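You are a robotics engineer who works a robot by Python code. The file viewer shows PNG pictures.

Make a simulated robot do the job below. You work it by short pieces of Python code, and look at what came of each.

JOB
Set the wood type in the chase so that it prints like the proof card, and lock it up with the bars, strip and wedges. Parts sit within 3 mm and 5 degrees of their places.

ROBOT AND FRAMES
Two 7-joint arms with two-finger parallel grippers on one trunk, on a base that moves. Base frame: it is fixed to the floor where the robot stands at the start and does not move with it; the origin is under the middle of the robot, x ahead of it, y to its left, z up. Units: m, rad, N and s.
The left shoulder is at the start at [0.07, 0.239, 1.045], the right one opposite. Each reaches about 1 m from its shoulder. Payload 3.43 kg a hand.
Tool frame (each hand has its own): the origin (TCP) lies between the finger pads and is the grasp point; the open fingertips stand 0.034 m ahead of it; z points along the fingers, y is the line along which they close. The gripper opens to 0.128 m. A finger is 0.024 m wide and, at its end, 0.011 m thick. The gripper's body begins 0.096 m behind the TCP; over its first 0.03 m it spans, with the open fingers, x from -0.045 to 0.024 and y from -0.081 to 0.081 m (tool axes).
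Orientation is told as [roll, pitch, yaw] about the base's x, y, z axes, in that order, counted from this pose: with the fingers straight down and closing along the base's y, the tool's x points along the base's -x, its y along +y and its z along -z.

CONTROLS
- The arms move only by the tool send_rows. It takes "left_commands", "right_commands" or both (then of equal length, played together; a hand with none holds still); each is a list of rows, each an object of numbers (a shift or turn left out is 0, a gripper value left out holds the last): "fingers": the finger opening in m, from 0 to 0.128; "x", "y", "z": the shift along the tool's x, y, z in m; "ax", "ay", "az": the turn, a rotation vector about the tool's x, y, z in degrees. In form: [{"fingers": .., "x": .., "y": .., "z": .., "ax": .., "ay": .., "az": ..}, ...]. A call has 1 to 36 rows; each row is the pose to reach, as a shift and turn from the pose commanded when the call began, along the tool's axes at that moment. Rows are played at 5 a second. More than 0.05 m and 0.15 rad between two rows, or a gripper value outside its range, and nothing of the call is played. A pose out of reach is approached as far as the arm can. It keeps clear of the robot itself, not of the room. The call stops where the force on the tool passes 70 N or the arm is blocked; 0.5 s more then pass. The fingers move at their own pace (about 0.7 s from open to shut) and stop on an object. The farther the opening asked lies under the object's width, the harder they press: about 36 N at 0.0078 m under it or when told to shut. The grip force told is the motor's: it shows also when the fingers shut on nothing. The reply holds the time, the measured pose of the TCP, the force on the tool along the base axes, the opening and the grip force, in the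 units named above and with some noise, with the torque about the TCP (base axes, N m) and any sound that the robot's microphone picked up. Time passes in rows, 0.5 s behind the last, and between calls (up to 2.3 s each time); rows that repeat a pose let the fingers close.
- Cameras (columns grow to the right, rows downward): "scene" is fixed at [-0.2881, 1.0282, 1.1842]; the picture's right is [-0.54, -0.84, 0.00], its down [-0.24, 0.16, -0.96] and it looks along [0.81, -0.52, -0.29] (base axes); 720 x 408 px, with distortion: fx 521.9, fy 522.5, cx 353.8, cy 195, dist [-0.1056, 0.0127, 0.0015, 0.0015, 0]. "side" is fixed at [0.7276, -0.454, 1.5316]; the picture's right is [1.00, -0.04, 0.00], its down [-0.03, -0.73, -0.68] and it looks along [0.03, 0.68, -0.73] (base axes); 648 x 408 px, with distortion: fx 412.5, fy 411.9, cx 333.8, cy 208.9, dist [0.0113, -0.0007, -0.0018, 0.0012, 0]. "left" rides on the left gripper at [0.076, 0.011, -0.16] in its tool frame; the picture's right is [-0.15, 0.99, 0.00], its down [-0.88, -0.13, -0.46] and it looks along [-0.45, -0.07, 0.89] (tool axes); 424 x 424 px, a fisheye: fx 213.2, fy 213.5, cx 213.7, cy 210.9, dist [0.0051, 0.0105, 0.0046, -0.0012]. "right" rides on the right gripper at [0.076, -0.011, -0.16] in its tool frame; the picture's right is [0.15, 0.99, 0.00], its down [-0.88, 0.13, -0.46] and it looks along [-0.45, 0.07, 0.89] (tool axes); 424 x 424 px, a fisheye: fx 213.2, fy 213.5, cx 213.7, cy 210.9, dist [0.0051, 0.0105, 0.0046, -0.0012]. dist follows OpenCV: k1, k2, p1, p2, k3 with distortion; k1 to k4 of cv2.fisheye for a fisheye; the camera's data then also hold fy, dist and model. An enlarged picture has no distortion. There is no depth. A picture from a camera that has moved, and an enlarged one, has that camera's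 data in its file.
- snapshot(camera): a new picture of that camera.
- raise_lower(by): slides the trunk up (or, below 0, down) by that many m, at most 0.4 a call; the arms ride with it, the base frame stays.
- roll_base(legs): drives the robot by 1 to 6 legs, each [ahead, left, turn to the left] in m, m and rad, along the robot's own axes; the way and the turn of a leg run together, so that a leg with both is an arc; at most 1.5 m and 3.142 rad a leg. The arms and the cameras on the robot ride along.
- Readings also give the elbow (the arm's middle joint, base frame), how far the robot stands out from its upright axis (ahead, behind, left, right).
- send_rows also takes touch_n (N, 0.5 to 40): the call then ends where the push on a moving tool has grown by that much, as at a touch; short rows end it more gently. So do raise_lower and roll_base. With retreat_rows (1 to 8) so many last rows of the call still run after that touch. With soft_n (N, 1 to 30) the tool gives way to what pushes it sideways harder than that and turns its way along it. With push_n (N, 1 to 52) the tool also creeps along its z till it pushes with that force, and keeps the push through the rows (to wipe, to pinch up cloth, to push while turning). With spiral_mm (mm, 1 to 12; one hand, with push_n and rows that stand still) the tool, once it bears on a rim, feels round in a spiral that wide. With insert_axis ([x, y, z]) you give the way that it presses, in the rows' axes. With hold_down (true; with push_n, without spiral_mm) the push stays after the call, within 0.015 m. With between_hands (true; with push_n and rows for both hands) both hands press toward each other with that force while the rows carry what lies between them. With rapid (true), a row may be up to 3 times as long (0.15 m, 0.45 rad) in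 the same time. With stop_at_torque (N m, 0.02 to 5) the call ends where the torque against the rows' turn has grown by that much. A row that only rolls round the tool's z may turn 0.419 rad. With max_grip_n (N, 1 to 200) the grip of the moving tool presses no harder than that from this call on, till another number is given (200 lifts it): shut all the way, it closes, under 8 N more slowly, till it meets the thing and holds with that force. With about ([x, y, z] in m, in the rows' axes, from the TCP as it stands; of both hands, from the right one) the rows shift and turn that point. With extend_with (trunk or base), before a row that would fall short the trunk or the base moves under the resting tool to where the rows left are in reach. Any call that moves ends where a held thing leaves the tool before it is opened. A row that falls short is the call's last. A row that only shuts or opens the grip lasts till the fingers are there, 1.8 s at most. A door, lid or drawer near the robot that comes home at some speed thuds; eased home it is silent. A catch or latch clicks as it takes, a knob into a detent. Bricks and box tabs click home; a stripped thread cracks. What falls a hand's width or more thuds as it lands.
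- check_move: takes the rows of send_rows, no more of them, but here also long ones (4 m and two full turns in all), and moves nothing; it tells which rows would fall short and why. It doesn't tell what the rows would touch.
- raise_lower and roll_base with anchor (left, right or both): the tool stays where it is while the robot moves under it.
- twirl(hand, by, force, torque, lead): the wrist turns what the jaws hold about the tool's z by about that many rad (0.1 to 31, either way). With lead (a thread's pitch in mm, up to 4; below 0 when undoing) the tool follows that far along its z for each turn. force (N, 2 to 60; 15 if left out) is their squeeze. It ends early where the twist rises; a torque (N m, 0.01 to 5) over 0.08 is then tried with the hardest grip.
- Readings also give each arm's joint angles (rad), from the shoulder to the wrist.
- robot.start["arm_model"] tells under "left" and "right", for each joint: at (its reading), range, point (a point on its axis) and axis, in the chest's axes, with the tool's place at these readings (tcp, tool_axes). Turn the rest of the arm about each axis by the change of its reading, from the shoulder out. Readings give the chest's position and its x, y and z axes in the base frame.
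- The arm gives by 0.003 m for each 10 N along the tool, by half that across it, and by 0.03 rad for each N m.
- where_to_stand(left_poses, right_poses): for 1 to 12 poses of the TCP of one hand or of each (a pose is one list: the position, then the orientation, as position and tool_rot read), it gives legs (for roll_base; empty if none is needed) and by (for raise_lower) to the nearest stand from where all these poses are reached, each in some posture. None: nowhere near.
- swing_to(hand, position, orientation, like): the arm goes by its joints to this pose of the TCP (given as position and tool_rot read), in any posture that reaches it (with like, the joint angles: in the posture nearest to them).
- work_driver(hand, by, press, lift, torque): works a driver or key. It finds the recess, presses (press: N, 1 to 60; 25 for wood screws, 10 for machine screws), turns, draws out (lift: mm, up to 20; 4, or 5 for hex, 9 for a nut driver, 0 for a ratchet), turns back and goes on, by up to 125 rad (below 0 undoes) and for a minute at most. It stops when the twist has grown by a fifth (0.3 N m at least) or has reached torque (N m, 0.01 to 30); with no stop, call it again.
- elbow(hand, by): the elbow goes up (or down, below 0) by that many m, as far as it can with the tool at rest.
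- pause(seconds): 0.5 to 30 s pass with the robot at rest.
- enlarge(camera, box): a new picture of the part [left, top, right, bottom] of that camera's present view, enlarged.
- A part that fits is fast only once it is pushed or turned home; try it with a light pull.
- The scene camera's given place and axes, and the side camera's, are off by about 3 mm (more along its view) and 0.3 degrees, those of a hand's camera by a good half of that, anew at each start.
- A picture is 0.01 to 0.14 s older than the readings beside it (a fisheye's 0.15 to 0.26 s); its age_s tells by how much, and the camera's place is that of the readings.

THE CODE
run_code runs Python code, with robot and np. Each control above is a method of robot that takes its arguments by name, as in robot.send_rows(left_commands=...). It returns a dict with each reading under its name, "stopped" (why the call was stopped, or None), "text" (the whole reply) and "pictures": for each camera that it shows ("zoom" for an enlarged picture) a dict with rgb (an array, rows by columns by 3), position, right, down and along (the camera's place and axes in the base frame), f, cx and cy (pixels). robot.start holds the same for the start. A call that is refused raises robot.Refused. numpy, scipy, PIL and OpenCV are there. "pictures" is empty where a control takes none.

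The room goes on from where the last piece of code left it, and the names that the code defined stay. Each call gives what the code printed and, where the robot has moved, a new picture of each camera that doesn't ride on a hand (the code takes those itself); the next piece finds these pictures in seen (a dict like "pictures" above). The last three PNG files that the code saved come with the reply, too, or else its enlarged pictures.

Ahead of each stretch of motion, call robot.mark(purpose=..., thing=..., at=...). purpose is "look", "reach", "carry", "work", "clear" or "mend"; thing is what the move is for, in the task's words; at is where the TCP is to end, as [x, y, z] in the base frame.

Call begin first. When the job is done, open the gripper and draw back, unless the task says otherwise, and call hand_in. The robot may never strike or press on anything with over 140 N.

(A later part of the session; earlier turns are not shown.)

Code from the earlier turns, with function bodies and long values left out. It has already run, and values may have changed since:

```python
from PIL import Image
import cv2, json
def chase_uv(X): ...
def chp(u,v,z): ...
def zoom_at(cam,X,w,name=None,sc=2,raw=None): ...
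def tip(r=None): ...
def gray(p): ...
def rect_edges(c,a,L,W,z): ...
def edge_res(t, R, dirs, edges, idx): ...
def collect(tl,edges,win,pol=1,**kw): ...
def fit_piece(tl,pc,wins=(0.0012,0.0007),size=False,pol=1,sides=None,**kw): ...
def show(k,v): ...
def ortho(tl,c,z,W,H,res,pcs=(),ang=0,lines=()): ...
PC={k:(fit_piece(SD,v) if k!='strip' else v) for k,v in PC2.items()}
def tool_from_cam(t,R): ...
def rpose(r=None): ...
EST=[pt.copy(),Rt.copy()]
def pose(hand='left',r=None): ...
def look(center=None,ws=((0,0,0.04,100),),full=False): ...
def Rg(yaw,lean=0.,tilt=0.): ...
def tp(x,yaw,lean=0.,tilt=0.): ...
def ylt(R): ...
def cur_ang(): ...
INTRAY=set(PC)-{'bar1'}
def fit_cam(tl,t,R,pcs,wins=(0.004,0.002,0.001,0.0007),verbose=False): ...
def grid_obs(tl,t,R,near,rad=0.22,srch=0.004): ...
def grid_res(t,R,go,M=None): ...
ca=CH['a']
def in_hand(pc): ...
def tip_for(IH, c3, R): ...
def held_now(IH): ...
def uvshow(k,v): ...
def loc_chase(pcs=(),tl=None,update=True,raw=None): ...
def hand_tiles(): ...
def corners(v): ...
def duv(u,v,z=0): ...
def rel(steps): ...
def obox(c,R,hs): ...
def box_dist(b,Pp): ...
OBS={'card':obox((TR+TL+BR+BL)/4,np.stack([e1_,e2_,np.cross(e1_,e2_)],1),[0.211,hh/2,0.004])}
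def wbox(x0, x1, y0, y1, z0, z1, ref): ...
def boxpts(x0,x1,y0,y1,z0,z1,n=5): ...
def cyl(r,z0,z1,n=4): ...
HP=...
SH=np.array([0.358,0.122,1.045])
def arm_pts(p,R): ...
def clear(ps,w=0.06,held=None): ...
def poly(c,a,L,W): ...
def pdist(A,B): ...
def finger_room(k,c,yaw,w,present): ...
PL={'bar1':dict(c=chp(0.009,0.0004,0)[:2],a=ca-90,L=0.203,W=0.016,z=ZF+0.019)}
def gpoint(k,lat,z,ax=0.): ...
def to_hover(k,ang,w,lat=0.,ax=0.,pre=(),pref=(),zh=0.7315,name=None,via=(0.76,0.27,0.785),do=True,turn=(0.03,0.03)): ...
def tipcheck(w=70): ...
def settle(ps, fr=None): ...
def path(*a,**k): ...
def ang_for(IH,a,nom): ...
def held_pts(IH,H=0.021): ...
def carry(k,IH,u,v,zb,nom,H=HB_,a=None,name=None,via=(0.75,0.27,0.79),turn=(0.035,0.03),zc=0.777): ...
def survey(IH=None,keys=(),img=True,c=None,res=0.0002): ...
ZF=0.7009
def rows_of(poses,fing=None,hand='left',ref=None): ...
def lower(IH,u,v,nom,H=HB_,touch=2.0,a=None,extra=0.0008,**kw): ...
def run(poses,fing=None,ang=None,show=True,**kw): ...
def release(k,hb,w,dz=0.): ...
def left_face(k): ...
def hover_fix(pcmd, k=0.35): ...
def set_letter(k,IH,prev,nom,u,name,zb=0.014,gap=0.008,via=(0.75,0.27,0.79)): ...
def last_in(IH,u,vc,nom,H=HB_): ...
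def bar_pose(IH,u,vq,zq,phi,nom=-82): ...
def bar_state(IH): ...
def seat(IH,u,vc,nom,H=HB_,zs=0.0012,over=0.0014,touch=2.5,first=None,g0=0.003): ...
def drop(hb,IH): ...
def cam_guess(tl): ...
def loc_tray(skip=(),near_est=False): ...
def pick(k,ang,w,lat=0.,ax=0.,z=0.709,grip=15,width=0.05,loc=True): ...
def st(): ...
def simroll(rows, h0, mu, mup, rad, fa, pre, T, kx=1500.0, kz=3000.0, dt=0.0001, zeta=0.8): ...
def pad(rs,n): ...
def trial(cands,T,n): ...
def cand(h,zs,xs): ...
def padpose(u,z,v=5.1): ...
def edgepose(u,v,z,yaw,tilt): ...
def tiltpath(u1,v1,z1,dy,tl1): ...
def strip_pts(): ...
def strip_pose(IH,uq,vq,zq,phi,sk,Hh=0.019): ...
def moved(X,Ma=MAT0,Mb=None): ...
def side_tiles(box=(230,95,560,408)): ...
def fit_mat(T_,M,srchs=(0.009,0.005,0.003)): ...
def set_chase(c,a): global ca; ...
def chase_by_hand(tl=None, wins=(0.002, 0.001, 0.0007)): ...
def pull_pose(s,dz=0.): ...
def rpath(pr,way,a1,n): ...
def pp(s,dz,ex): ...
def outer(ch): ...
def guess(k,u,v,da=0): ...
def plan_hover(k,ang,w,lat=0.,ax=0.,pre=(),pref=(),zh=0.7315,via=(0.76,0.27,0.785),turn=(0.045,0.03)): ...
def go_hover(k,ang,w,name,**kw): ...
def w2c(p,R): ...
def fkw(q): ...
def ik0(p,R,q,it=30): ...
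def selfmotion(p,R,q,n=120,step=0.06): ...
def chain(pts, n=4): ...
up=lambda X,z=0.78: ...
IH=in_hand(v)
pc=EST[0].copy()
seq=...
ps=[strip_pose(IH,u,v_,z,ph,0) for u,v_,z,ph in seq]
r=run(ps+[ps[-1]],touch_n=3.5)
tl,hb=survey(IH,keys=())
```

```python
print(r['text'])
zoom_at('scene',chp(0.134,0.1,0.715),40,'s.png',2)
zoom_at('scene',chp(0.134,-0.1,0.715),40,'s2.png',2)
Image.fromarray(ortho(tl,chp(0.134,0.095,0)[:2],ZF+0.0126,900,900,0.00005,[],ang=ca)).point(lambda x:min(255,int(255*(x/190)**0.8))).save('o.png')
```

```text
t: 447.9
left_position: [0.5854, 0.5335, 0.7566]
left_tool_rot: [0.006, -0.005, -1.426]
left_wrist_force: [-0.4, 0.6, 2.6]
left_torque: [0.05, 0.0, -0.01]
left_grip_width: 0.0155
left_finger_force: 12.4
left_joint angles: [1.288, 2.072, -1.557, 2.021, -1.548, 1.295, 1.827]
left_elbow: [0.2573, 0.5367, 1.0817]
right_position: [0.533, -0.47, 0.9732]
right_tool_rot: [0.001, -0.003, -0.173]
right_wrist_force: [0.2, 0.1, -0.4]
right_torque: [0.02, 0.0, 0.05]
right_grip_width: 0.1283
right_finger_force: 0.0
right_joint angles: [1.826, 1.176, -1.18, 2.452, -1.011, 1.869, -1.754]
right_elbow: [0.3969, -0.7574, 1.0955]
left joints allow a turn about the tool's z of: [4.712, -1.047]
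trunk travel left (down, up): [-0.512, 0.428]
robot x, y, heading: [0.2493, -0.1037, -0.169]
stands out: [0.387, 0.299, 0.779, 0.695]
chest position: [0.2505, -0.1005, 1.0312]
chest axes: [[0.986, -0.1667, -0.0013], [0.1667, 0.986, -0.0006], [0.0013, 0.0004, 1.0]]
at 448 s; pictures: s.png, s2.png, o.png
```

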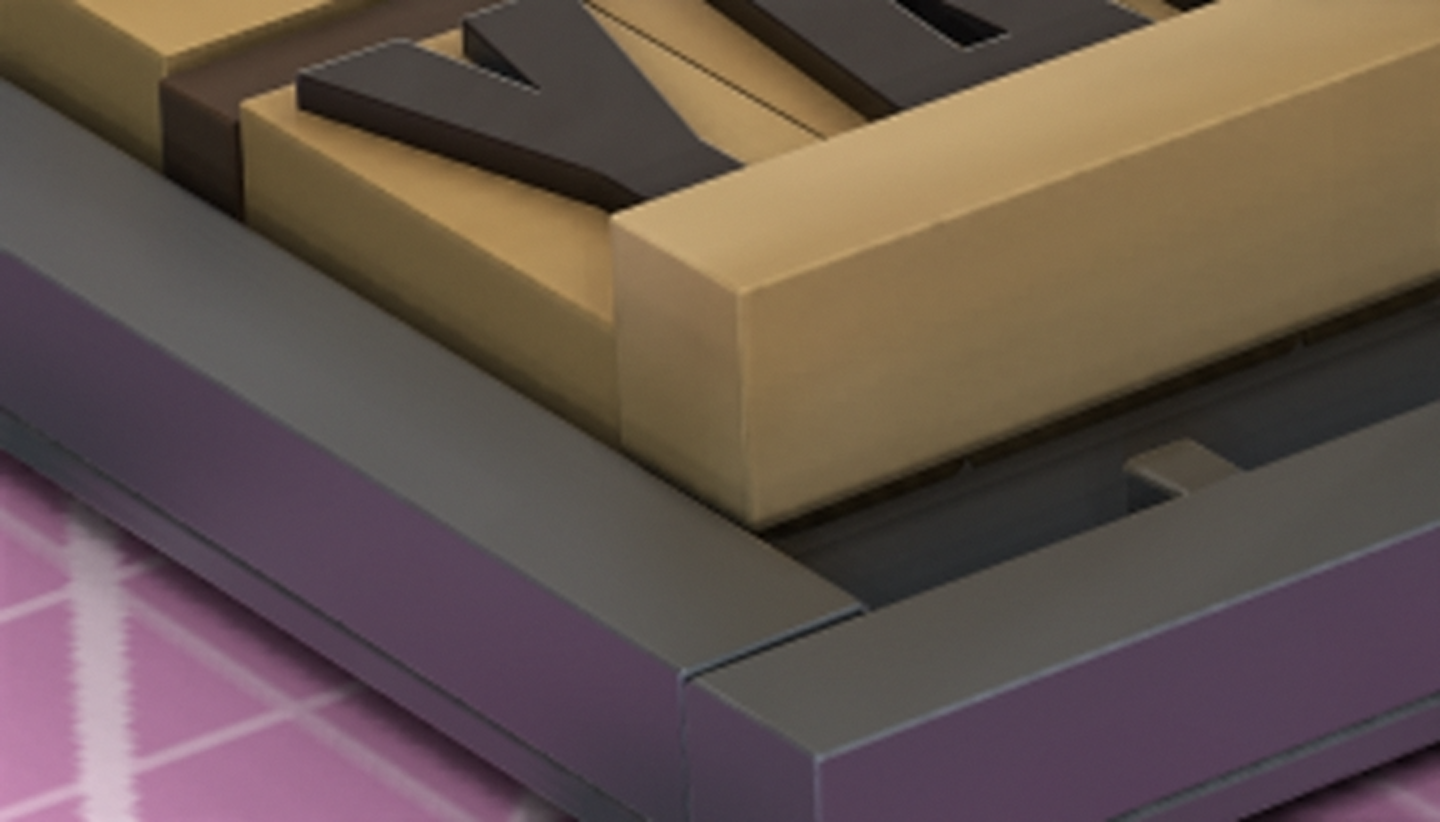

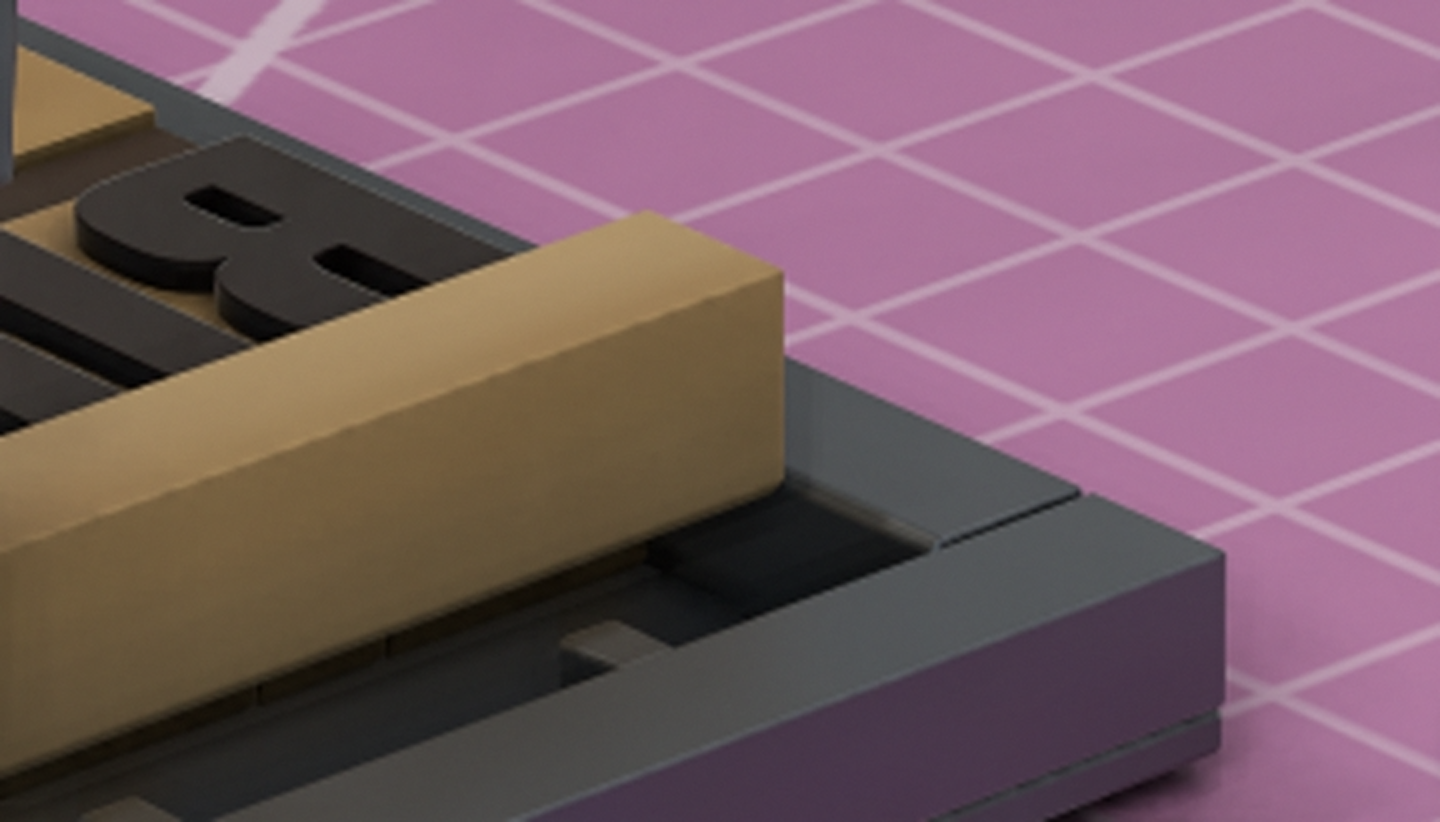

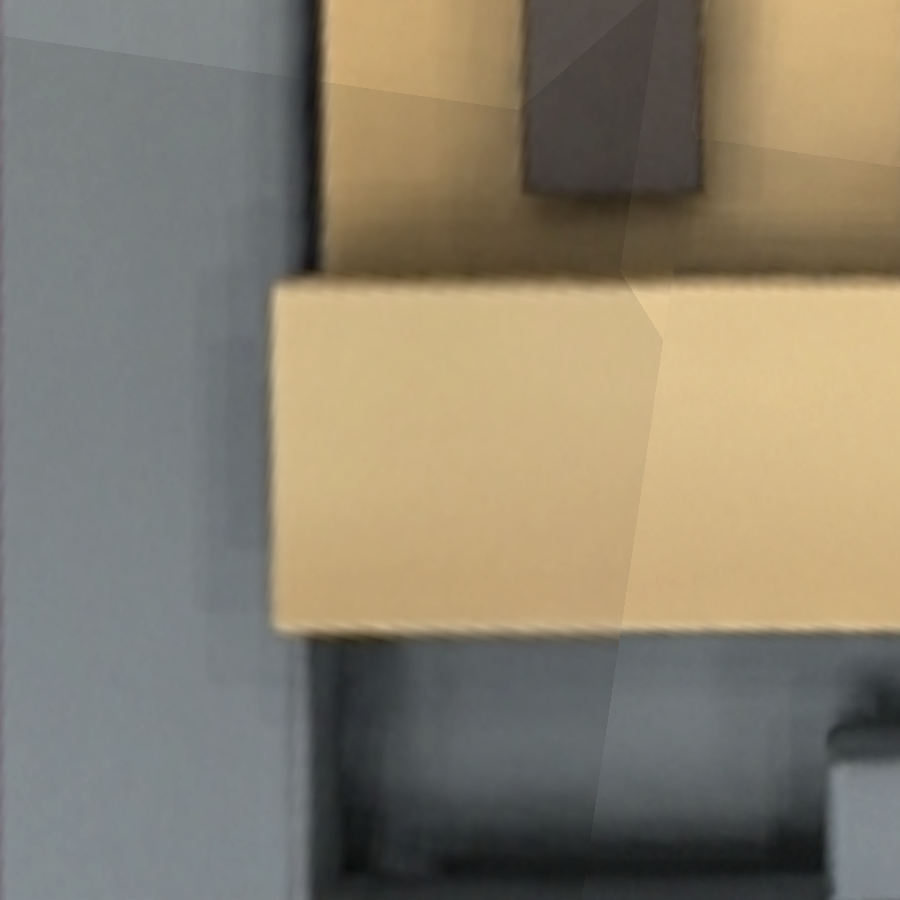

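```python
p,R=pose(); robot.mark(purpose='clear',thing='pale bar (foot)',at=(p+[0,0,0.002]).tolist())
r=run([(p,R),(p+[0,0,0.002],R)],[0.022,0.022])
PL['bar2']=dict(hb,z=ZF+0.019)
tl,_=survey(None,keys=('bar2','Y2','D'))
zoom_at('scene',chp(0.134,0,0.715),130,'s.png',2)
zoom_at('side',chp(0.134,-0.07,0.715),50,'s2.png',2)
```

```text
t449.0 stop=- F [0.6, 0.2, -0.9] w 0.0223 g 0.0 q [74, 119, -89, 116, -89, 74, 105] el [0.26 0.54 1.08]
loc 46 pts med 0.15 camoff [-0.8 -1.8  0.1] rot [ 0.09 -0.19  0.14] tip err(u,v,z) [-0.4 -0.9 -2.4] ang err [ 0.21 -0.1   0.01] walls(head,foot,left,right) [None, (0.48, 15), (0.31, 13), (0.2, 11)]
  bar2: u 134.7 v -0.3 ztop 19.0 ang -89.8 [0, 3, 40, 37] 0.05
  Y2: u 100.5 v 86.4 ztop 20.8 ang 0.0 [5, 2, 9, 9] 0.09
  D: u 100.5 v 29.5 ztop 20.8 ang -0.0 [5, 1, 9, 0] 0.16
at 449 s; pictures: scene, side, o.png, s.png, s2.png
```

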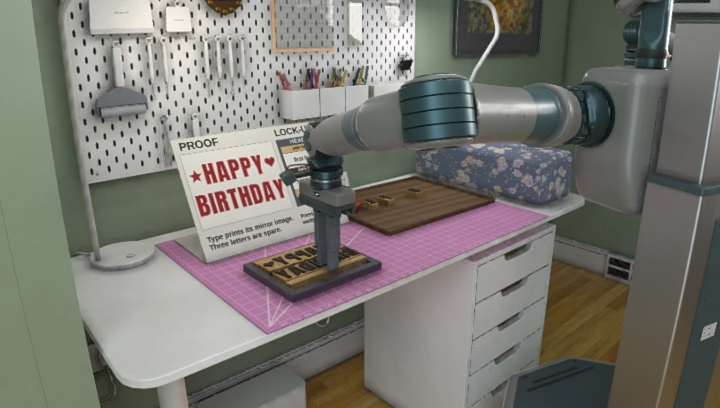

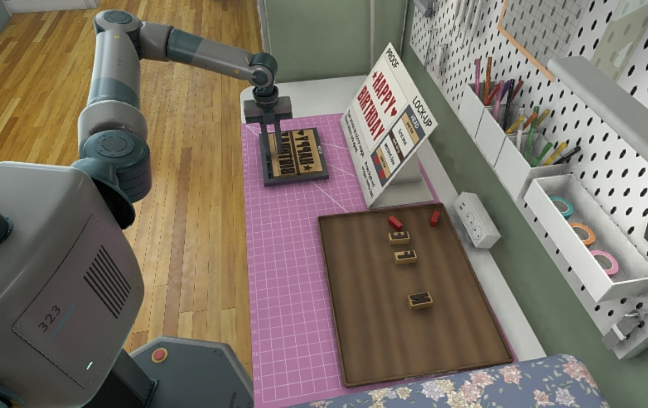

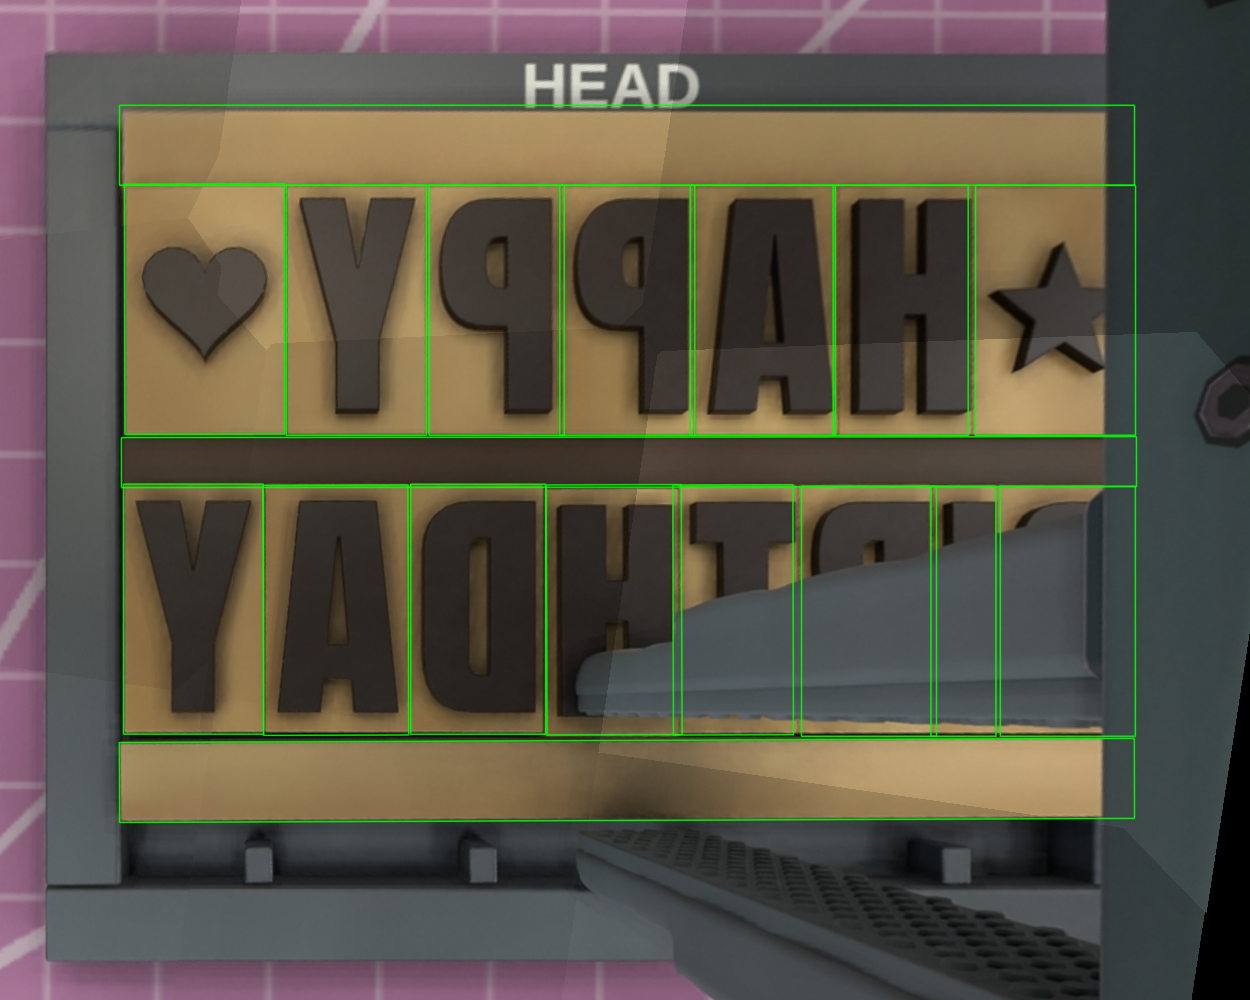

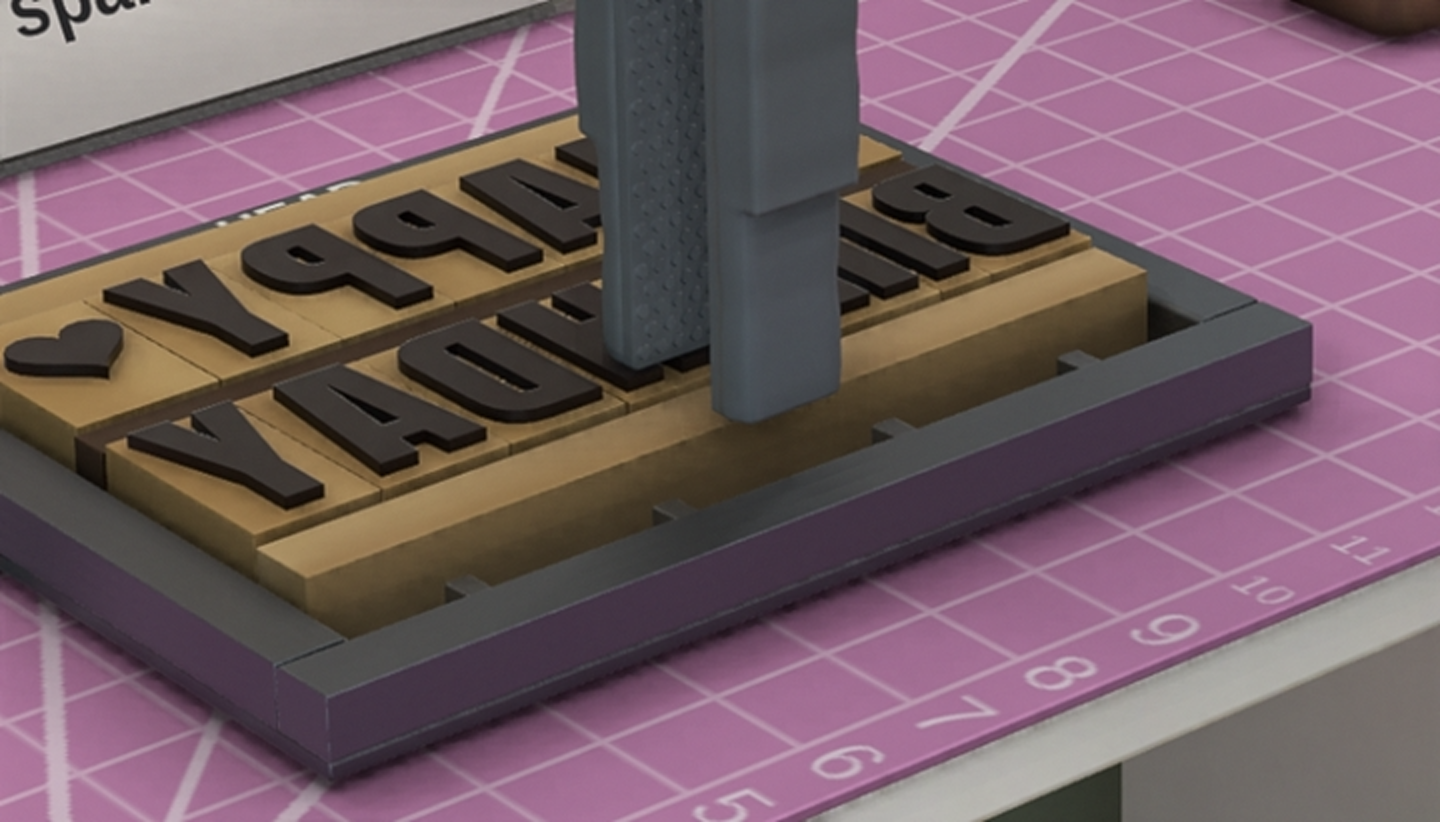

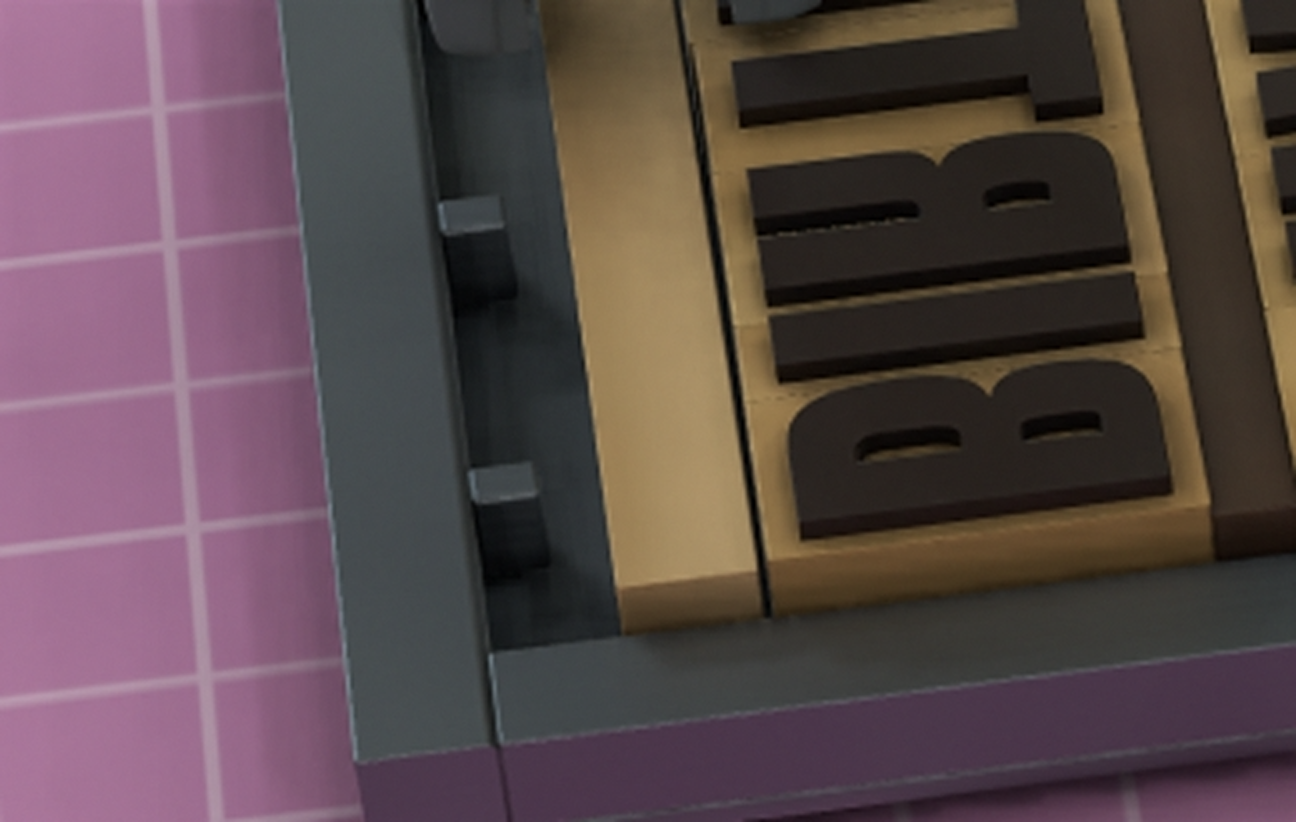

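```python
zoom_at('side',np.r_[PC['w2']['c'],0.712],30,'s.png',2)
zoom_at('side',np.r_[PC['w1']['c'],0.712],30,'s2.png',2)
zoom_at('scene',np.r_[PC['w1']['c'],0.712],40,'s3.png',2)
```

```text
at 449 s; pictures: s.png, s2.png, s3.png
```

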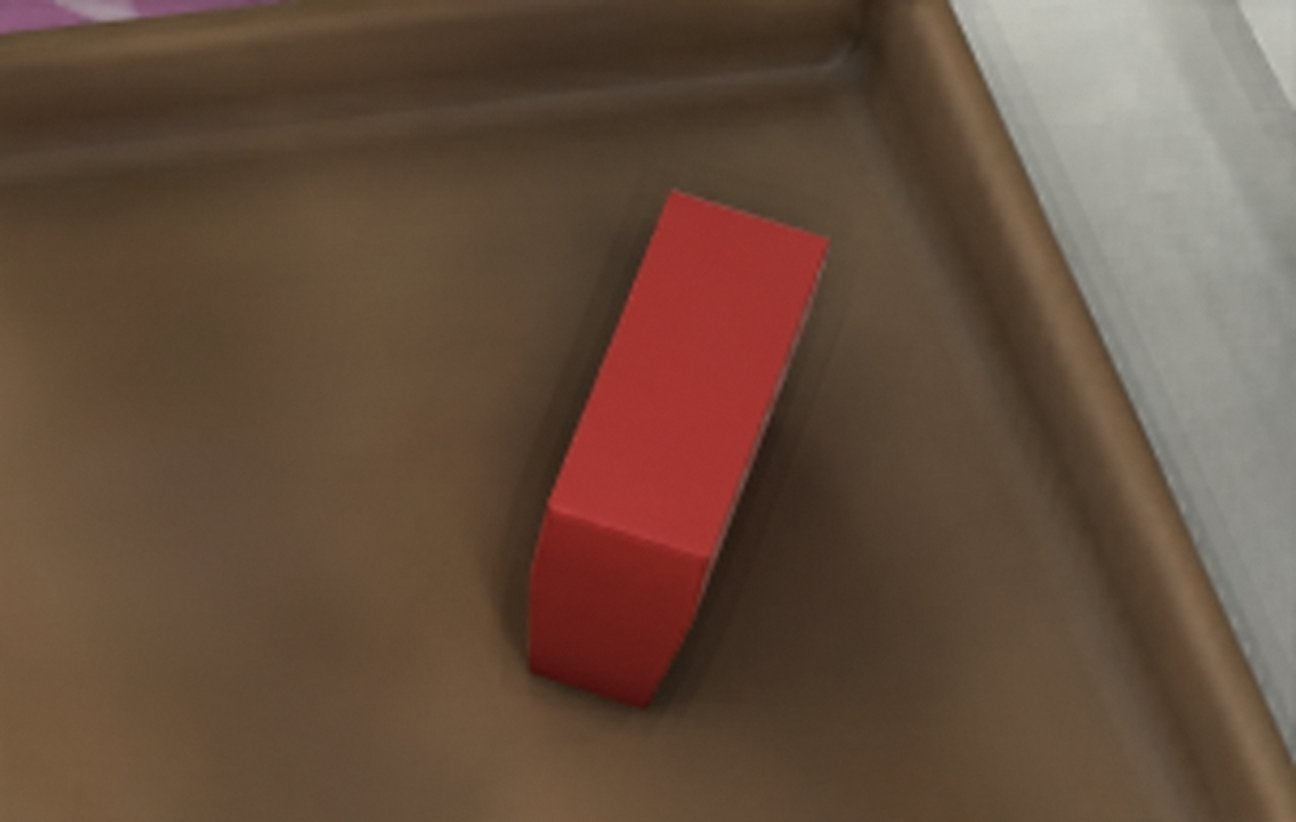

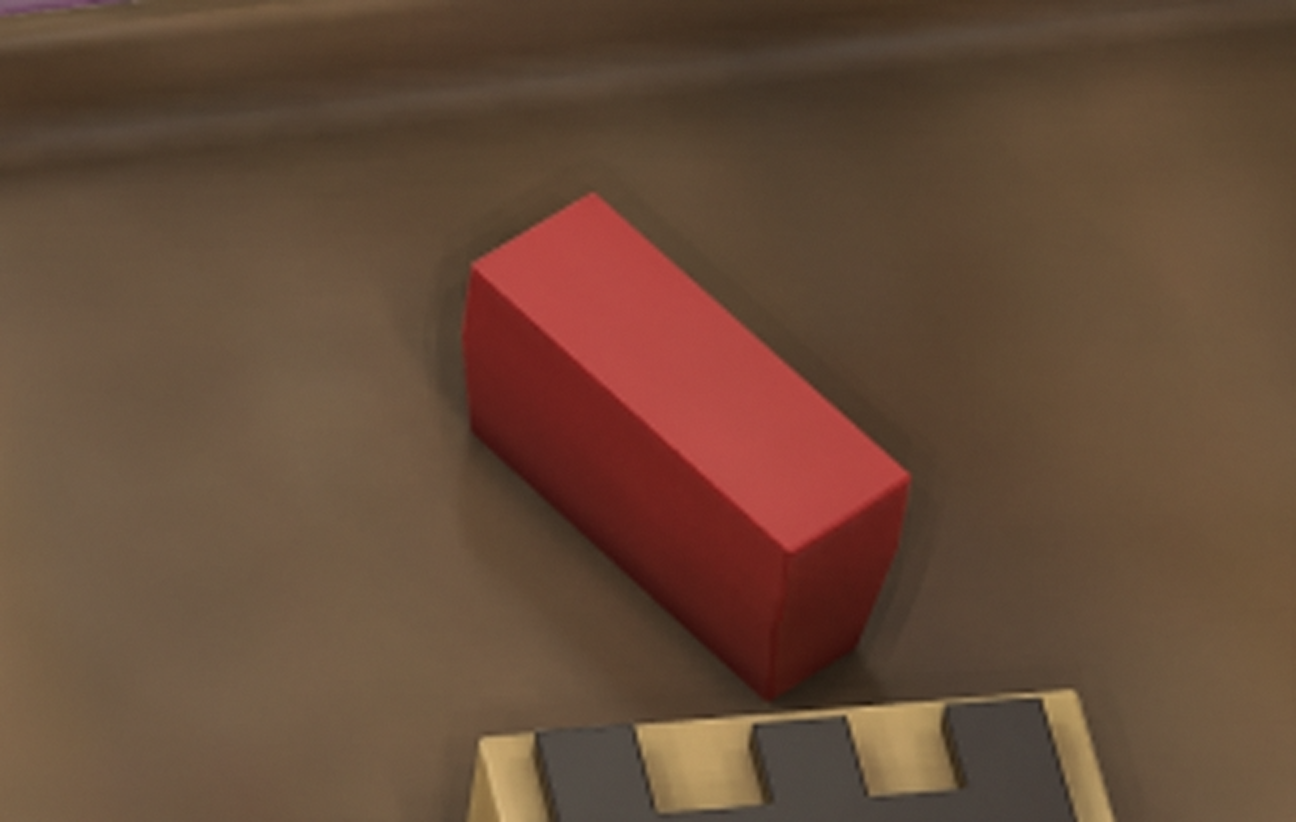

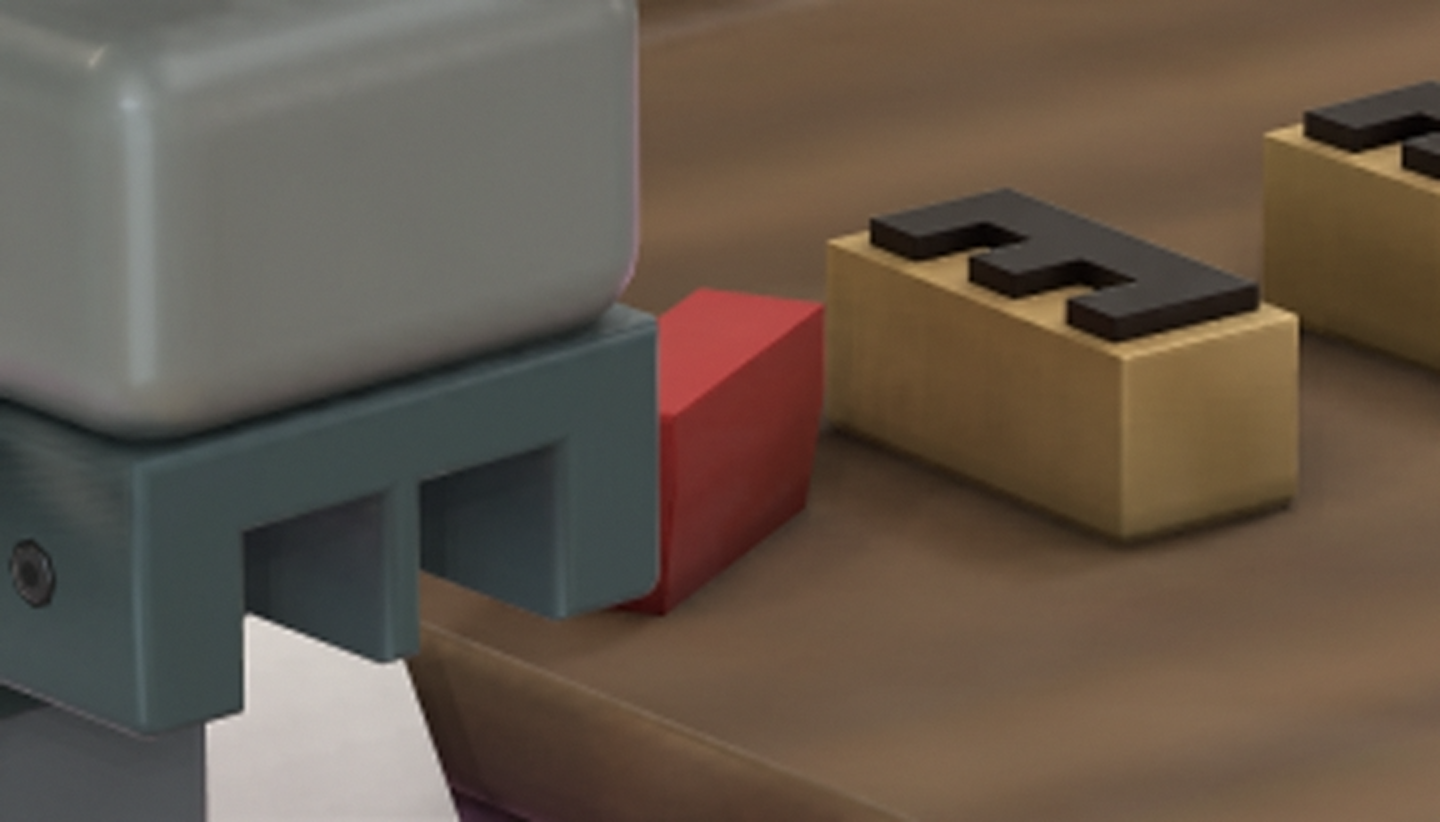

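```python
print(HP.shape, HP.min(0),HP.max(0))
for k,yaws,leans in (('w1',[-236],[0,6,10]),('w2',[-296.7],[8,12,16,20])):
    for y in yaws:
        for l in leans:
            P=tp(gpoint(k,0,0.716),y,l); print(k,y,l,clear([P],0.03),finger_room(k,PC[k]['c'],y,0.028,INTRAY))
im=ortho(tl,chp(0.15,0.0,0)[:2],ZF+0.012,1500,300,0.00012,[],ang=ca)
Image.fromarray(im).point(lambda x:min(255,int(255*(x/150)**0.8))).save('o.png')
g=im.astype(float).mean(2); row=g[150+15:150+32].mean(0); d=np.gradient(cv2.GaussianBlur(row[None],(0,0),1.2)[0])
from scipy.signal import find_peaks
for s in(1,-1):
    pk,_=find_peaks(s*d,height=2.0); print(s,[(round((749.5-i)*0.12,1),round(float(d[i]),1)) for i in pk])
```

```text
(486, 3) [-0.052 -0.07  -0.275] [ 0.108  0.07  -0.096]
w1 -236 0 ({'card': (0.022, 0)}, np.float64(0.574)) [(np.float64(12.7), 'E'), (np.float64(32.7), 'E')]
w1 -236 6 ({'card': (0.038, 0)}, np.float64(0.585)) [(np.float64(12.7), 'E'), (np.float64(32.7), 'E')]
w1 -236 10 ({'card': (0.047, 0)}, np.float64(0.594)) [(np.float64(12.7), 'E'), (np.float64(32.7), 'E')]
w2 -296.7 8 ({'card': (0.036, 0), 'cups': (0.017, 0), 'socket': (0.022, 0)}, np.float64(0.66)) [(np.float64(67.6), 'w1'), (np.float64(92.7), 'E')]
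w2 -296.7 12 ({'card': (0.043, 0), 'cups': (0.027, 0), 'socket': (0.022, 0)}, np.float64(0.649)) [(np.float64(67.6), 'w1'), (np.float64(92.7), 'E')]
w2 -296.7 16 ({'card': (0.049, 0), 'cups': (0.036, 0), 'socket': (0.022, 0)}, np.float64(0.64)) [(np.float64(67.6), 'w1'), (np.float64(92.7), 'E')]
w2 -296.7 20 ({'card': (0.055, 0), 'cups': (0.046, 0), 'socket': (0.022, 0)}, np.float64(0.631)) [(np.float64(67.6), 'w1'), (np.float64(92.7), 'E')]
1 [(np.float64(75.9), 8.1), (np.float64(29.1), 9.4), (np.float64(6.8), 5.2), (np.float64(-69.8), 7.2)]
-1 [(np.float64(70.4), -15.2), (np.float64(23.5), -12.9), (np.float64(-24.7), -2.1), (np.float64(-30.3), -2.7), (np.float64(-35.9), -2.2), (np.float64(-75.7), -8.1)]
at 449 s; pictures: o.png
```

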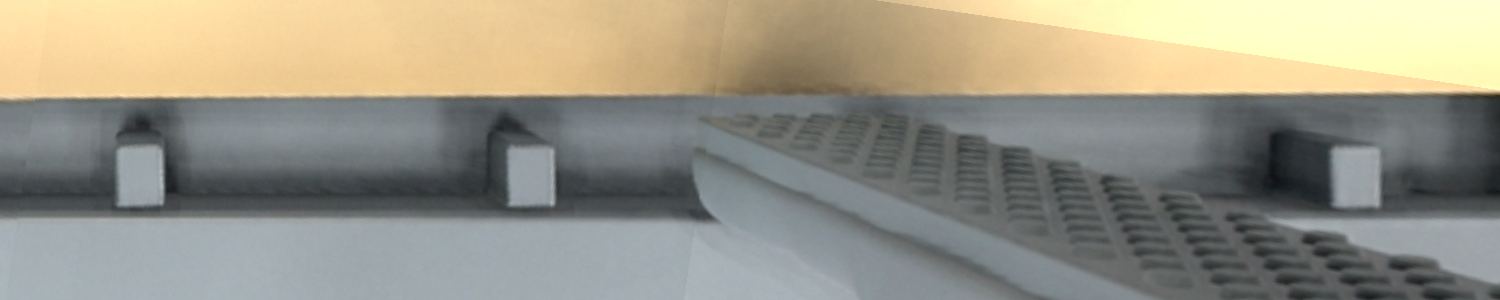

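```python
ang=[PC['w1']['a']-360,6]
_=plan_hover('w1',ang,0.028,via=(0.70,0.27,0.79),zh=0.7345)
_=plan_hover('w1',ang,0.028,via=(0.74,0.25,0.79),zh=0.7345)
```

```text
w1 [-236.    6.] 26 rows; fingers from row 3 clearance ({'card': (0.027, 15)}, np.float64(0.584)) every row is in reach
w1 [-236.    6.] 26 rows; fingers from row 3 clearance ({'card': (0.031, 16)}, np.float64(0.584)) every row is in reach
at 449 s; pictures: scene, side
```

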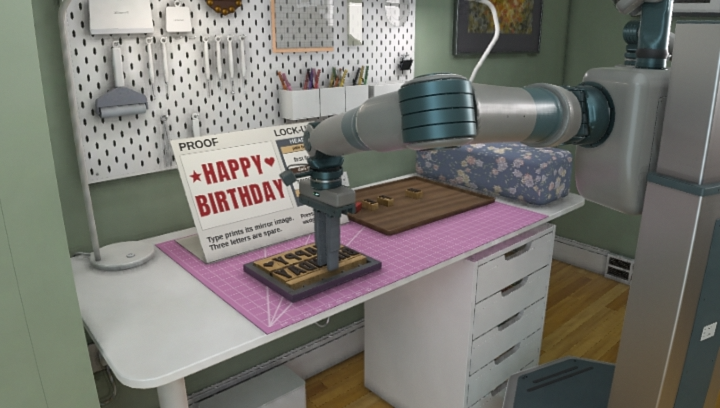

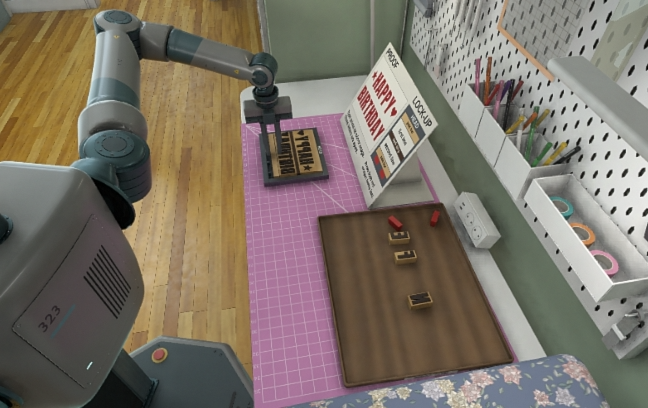

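```python
def arm_clear(ps,sw=(-30,-15,0,15)):
    out={}
    for i,(p,R) in enumerate(ps):
        wr=p-R[:,2]*0.236; d=wr-SH; D=np.linalg.norm(d); d/=D; a=(0.43**2-0.338**2+D*D)/(2*D); b=np.sqrt(max(0.43**2-a*a,0))
        lf=np.cross([0,0,1],d); lf/=np.linalg.norm(lf); up=np.cross(d,lf)
        for s in sw:
            el=SH+d*a+(lf*np.cos(np.radians(s))+up*np.sin(np.radians(s)))*b
            A=np.array([el+(wr-el)*t for t in np.linspace(0,1,12)])
            dd=box_dist(OBS['card'],A).min()-0.06
            if dd<out.get(s,(9,))[0]: out[s]=(round(float(dd),3),i,np.round(el,2))
    return out
allp,allf,ok=plan_hover('w1',ang,0.028,via=(0.75,0.23,0.79),zh=0.7345)
ac=arm_clear(allp); print(ac)
assert ok and all(x[0]>0.02 for x in ac.values())
go_hover('w1',ang,0.028,'red wedge',via=(0.75,0.23,0.79),zh=0.7345)
pc=EST[0].copy(); tl=loc_tray(); hover_fix(pc)
v=fit_piece(tl,PC['w1'],wins=(0.002,0.001,0.0007),size=True); print(v['c']-PC['w1']['c'],v['a']-PC['w1']['a'],v['L'],v['W'],v['n'])
Image.fromarray(ortho(tl,PC['w1']['c'],0.7214,800,800,0.0001,[PC['w1']],ang=PC['w1']['a'])).save('o.png')
```

```text
w1 [-236.    6.] 26 rows; fingers from row 3 clearance ({'card': (0.033, 16)}, np.float64(0.584)) every row is in reach
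{-30: (0.069, 25, array([0.66, 0.39, 0.9 ])), -15: (0.069, 24, array([0.66, 0.41, 0.96])), 0: (0.071, 25, array([0.66, 0.42, 1.02])), 15: (0.072, 25, array([0.67, 0.42, 1.08]))}
w1 [-236.    6.] 26 rows; fingers from row 3 clearance ({'card': (0.033, 16)}, np.float64(0.584)) every row is in reach
t454.5 stop=- F [-0.2, 0.1, 0.4] w 0.0284 g 0.1 q [77, 58, -75, 93, -98, 100, -13] el [0.66 0.43 0.98]
loc 4 grid, 57/64 edge; vs guess [-0.6 -1.7  0.9] rot [ 0.38 -0.   -0.02] tip err [-2.2  0.2  2. ]
[-5.68452777e-05  1.25653341e-04] -0.32773588842175627 0.039679389196672715 0.014121752947150849 [2, 2, 7, 7]
at 454 s; pictures: scene, side, o.png
```

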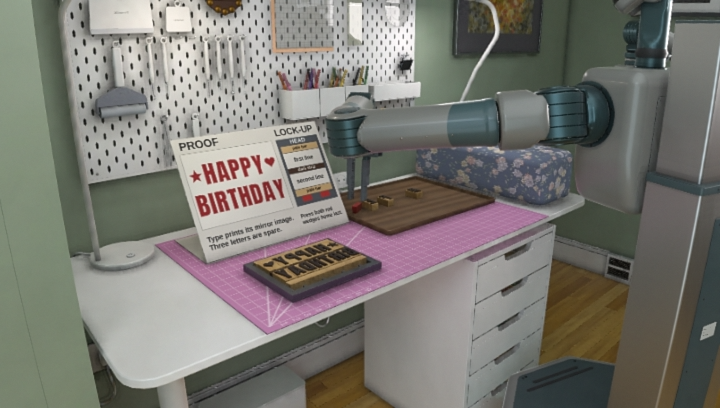

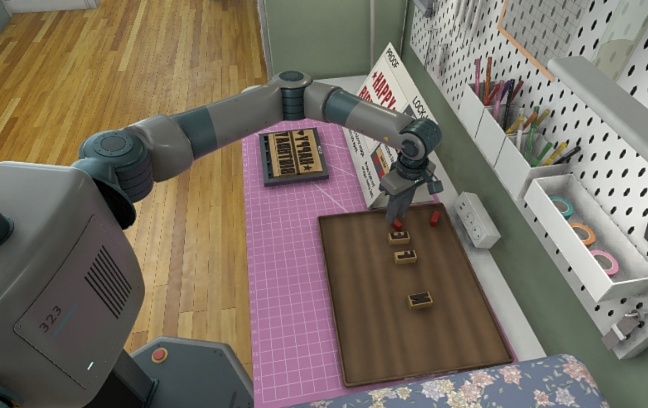

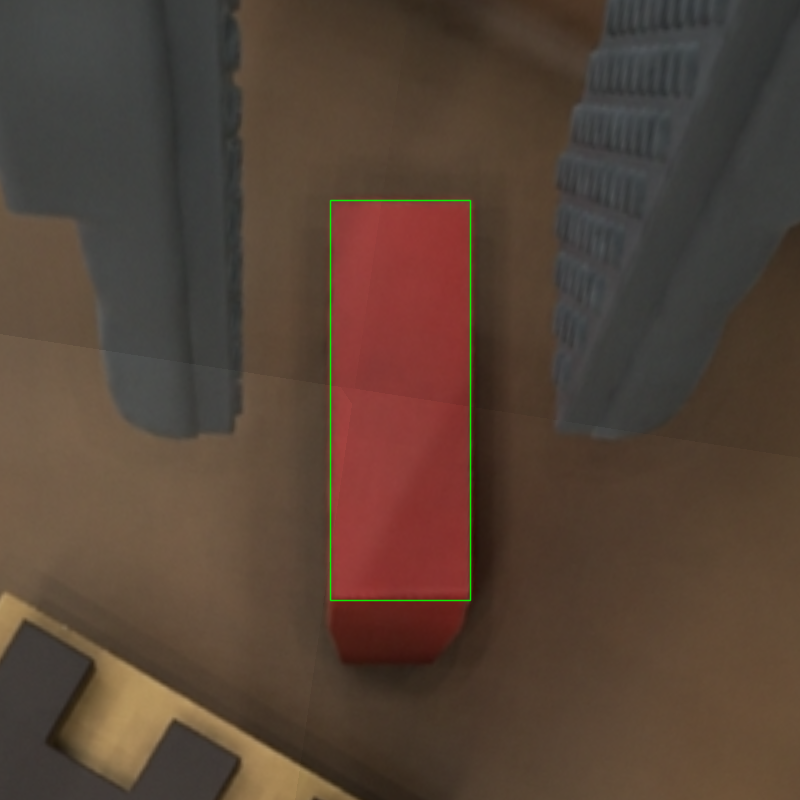

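```python
PC['w1']=dict(v,L=0.0398,W=0.014)
IH,tl,v=pick('w1',ang,0.028,z=0.7150,grip=14,width=0.014,loc=False)
HW=0.0216
carry('w1',IH,0.1495,0.0497,0.0235,[-262,6],H=HW,a=ca+90,name='red wedge',via=(0.75,0.25,0.79))
pc=EST[0].copy(); tl,hb=survey(IH,keys=('bar2',),img=False); hover_fix(pc)
Image.fromarray(ortho(tl,chp(0.145,0.05,0)[:2],ZF+0.012,1200,700,0.0001,[],ang=ca)).point(lambda x:min(255,int(255*(x/190)**0.8))).save('o.png')
zoom_at('scene',chp(0.15,0.05,0.72),60,'s.png',2)
```

```text
t455.9 stop=- F [0.0, -0.3, 0.5] w 0.0284 g 0.2 q [75, 58, -76, 92, -99, 97, -14] el [0.66 0.42 0.98]
t457.3 stop=- F [-0.01, 0.2, -0.03] w 0.0133 g 13.8 q [75, 58, -76, 92, -99, 97, -14] el [0.66 0.42 0.98]
loc 1 grid, 46/49 edge; vs guess [-0.4 -0.6  0. ] rot [ 0.06 -0.1  -0.14] tip err [ 0.2 -0.7 -0.2]
 in hand (tool x,y,z mm) [-1.3  0.  -6.5] ang 0.33 [2, 2, 1, 4]
w1 18 rows, clearance ({'card': (0.034, 1)}, np.float64(0.584))
t461.0 stop=- F [-0.1, 0.0, -0.2] w 0.0133 g 13.5 q [76, 121, -89, 114, -94, 78, -79] el [0.24 0.53 1.08]
loc 46 pts med 0.12 camoff [-2.6 -2.2  0.5] rot [0.08 0.1  0.05] tip err(u,v,z) [-0.3  0.4 -1.1] ang err [ 0.11 -0.02 -0.13] walls(head,foot,left,right) [None, (0.33, 16), (0.25, 4), (-0.03, 7)]
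  bar2: u 135.0 v 0.0 ztop 19.0 ang -89.7 [3, 0, 30, 30] 0.03
  held pred: u 149.2 v 50.1 ztop 44.0 ang 89.9 None 0
  held seen: u 149.7 v 50.1 ztop 44.0 ang 90.9 [2, 0, 1, 2] 0.02
at 461 s; pictures: scene, side, o.png, s.png
```

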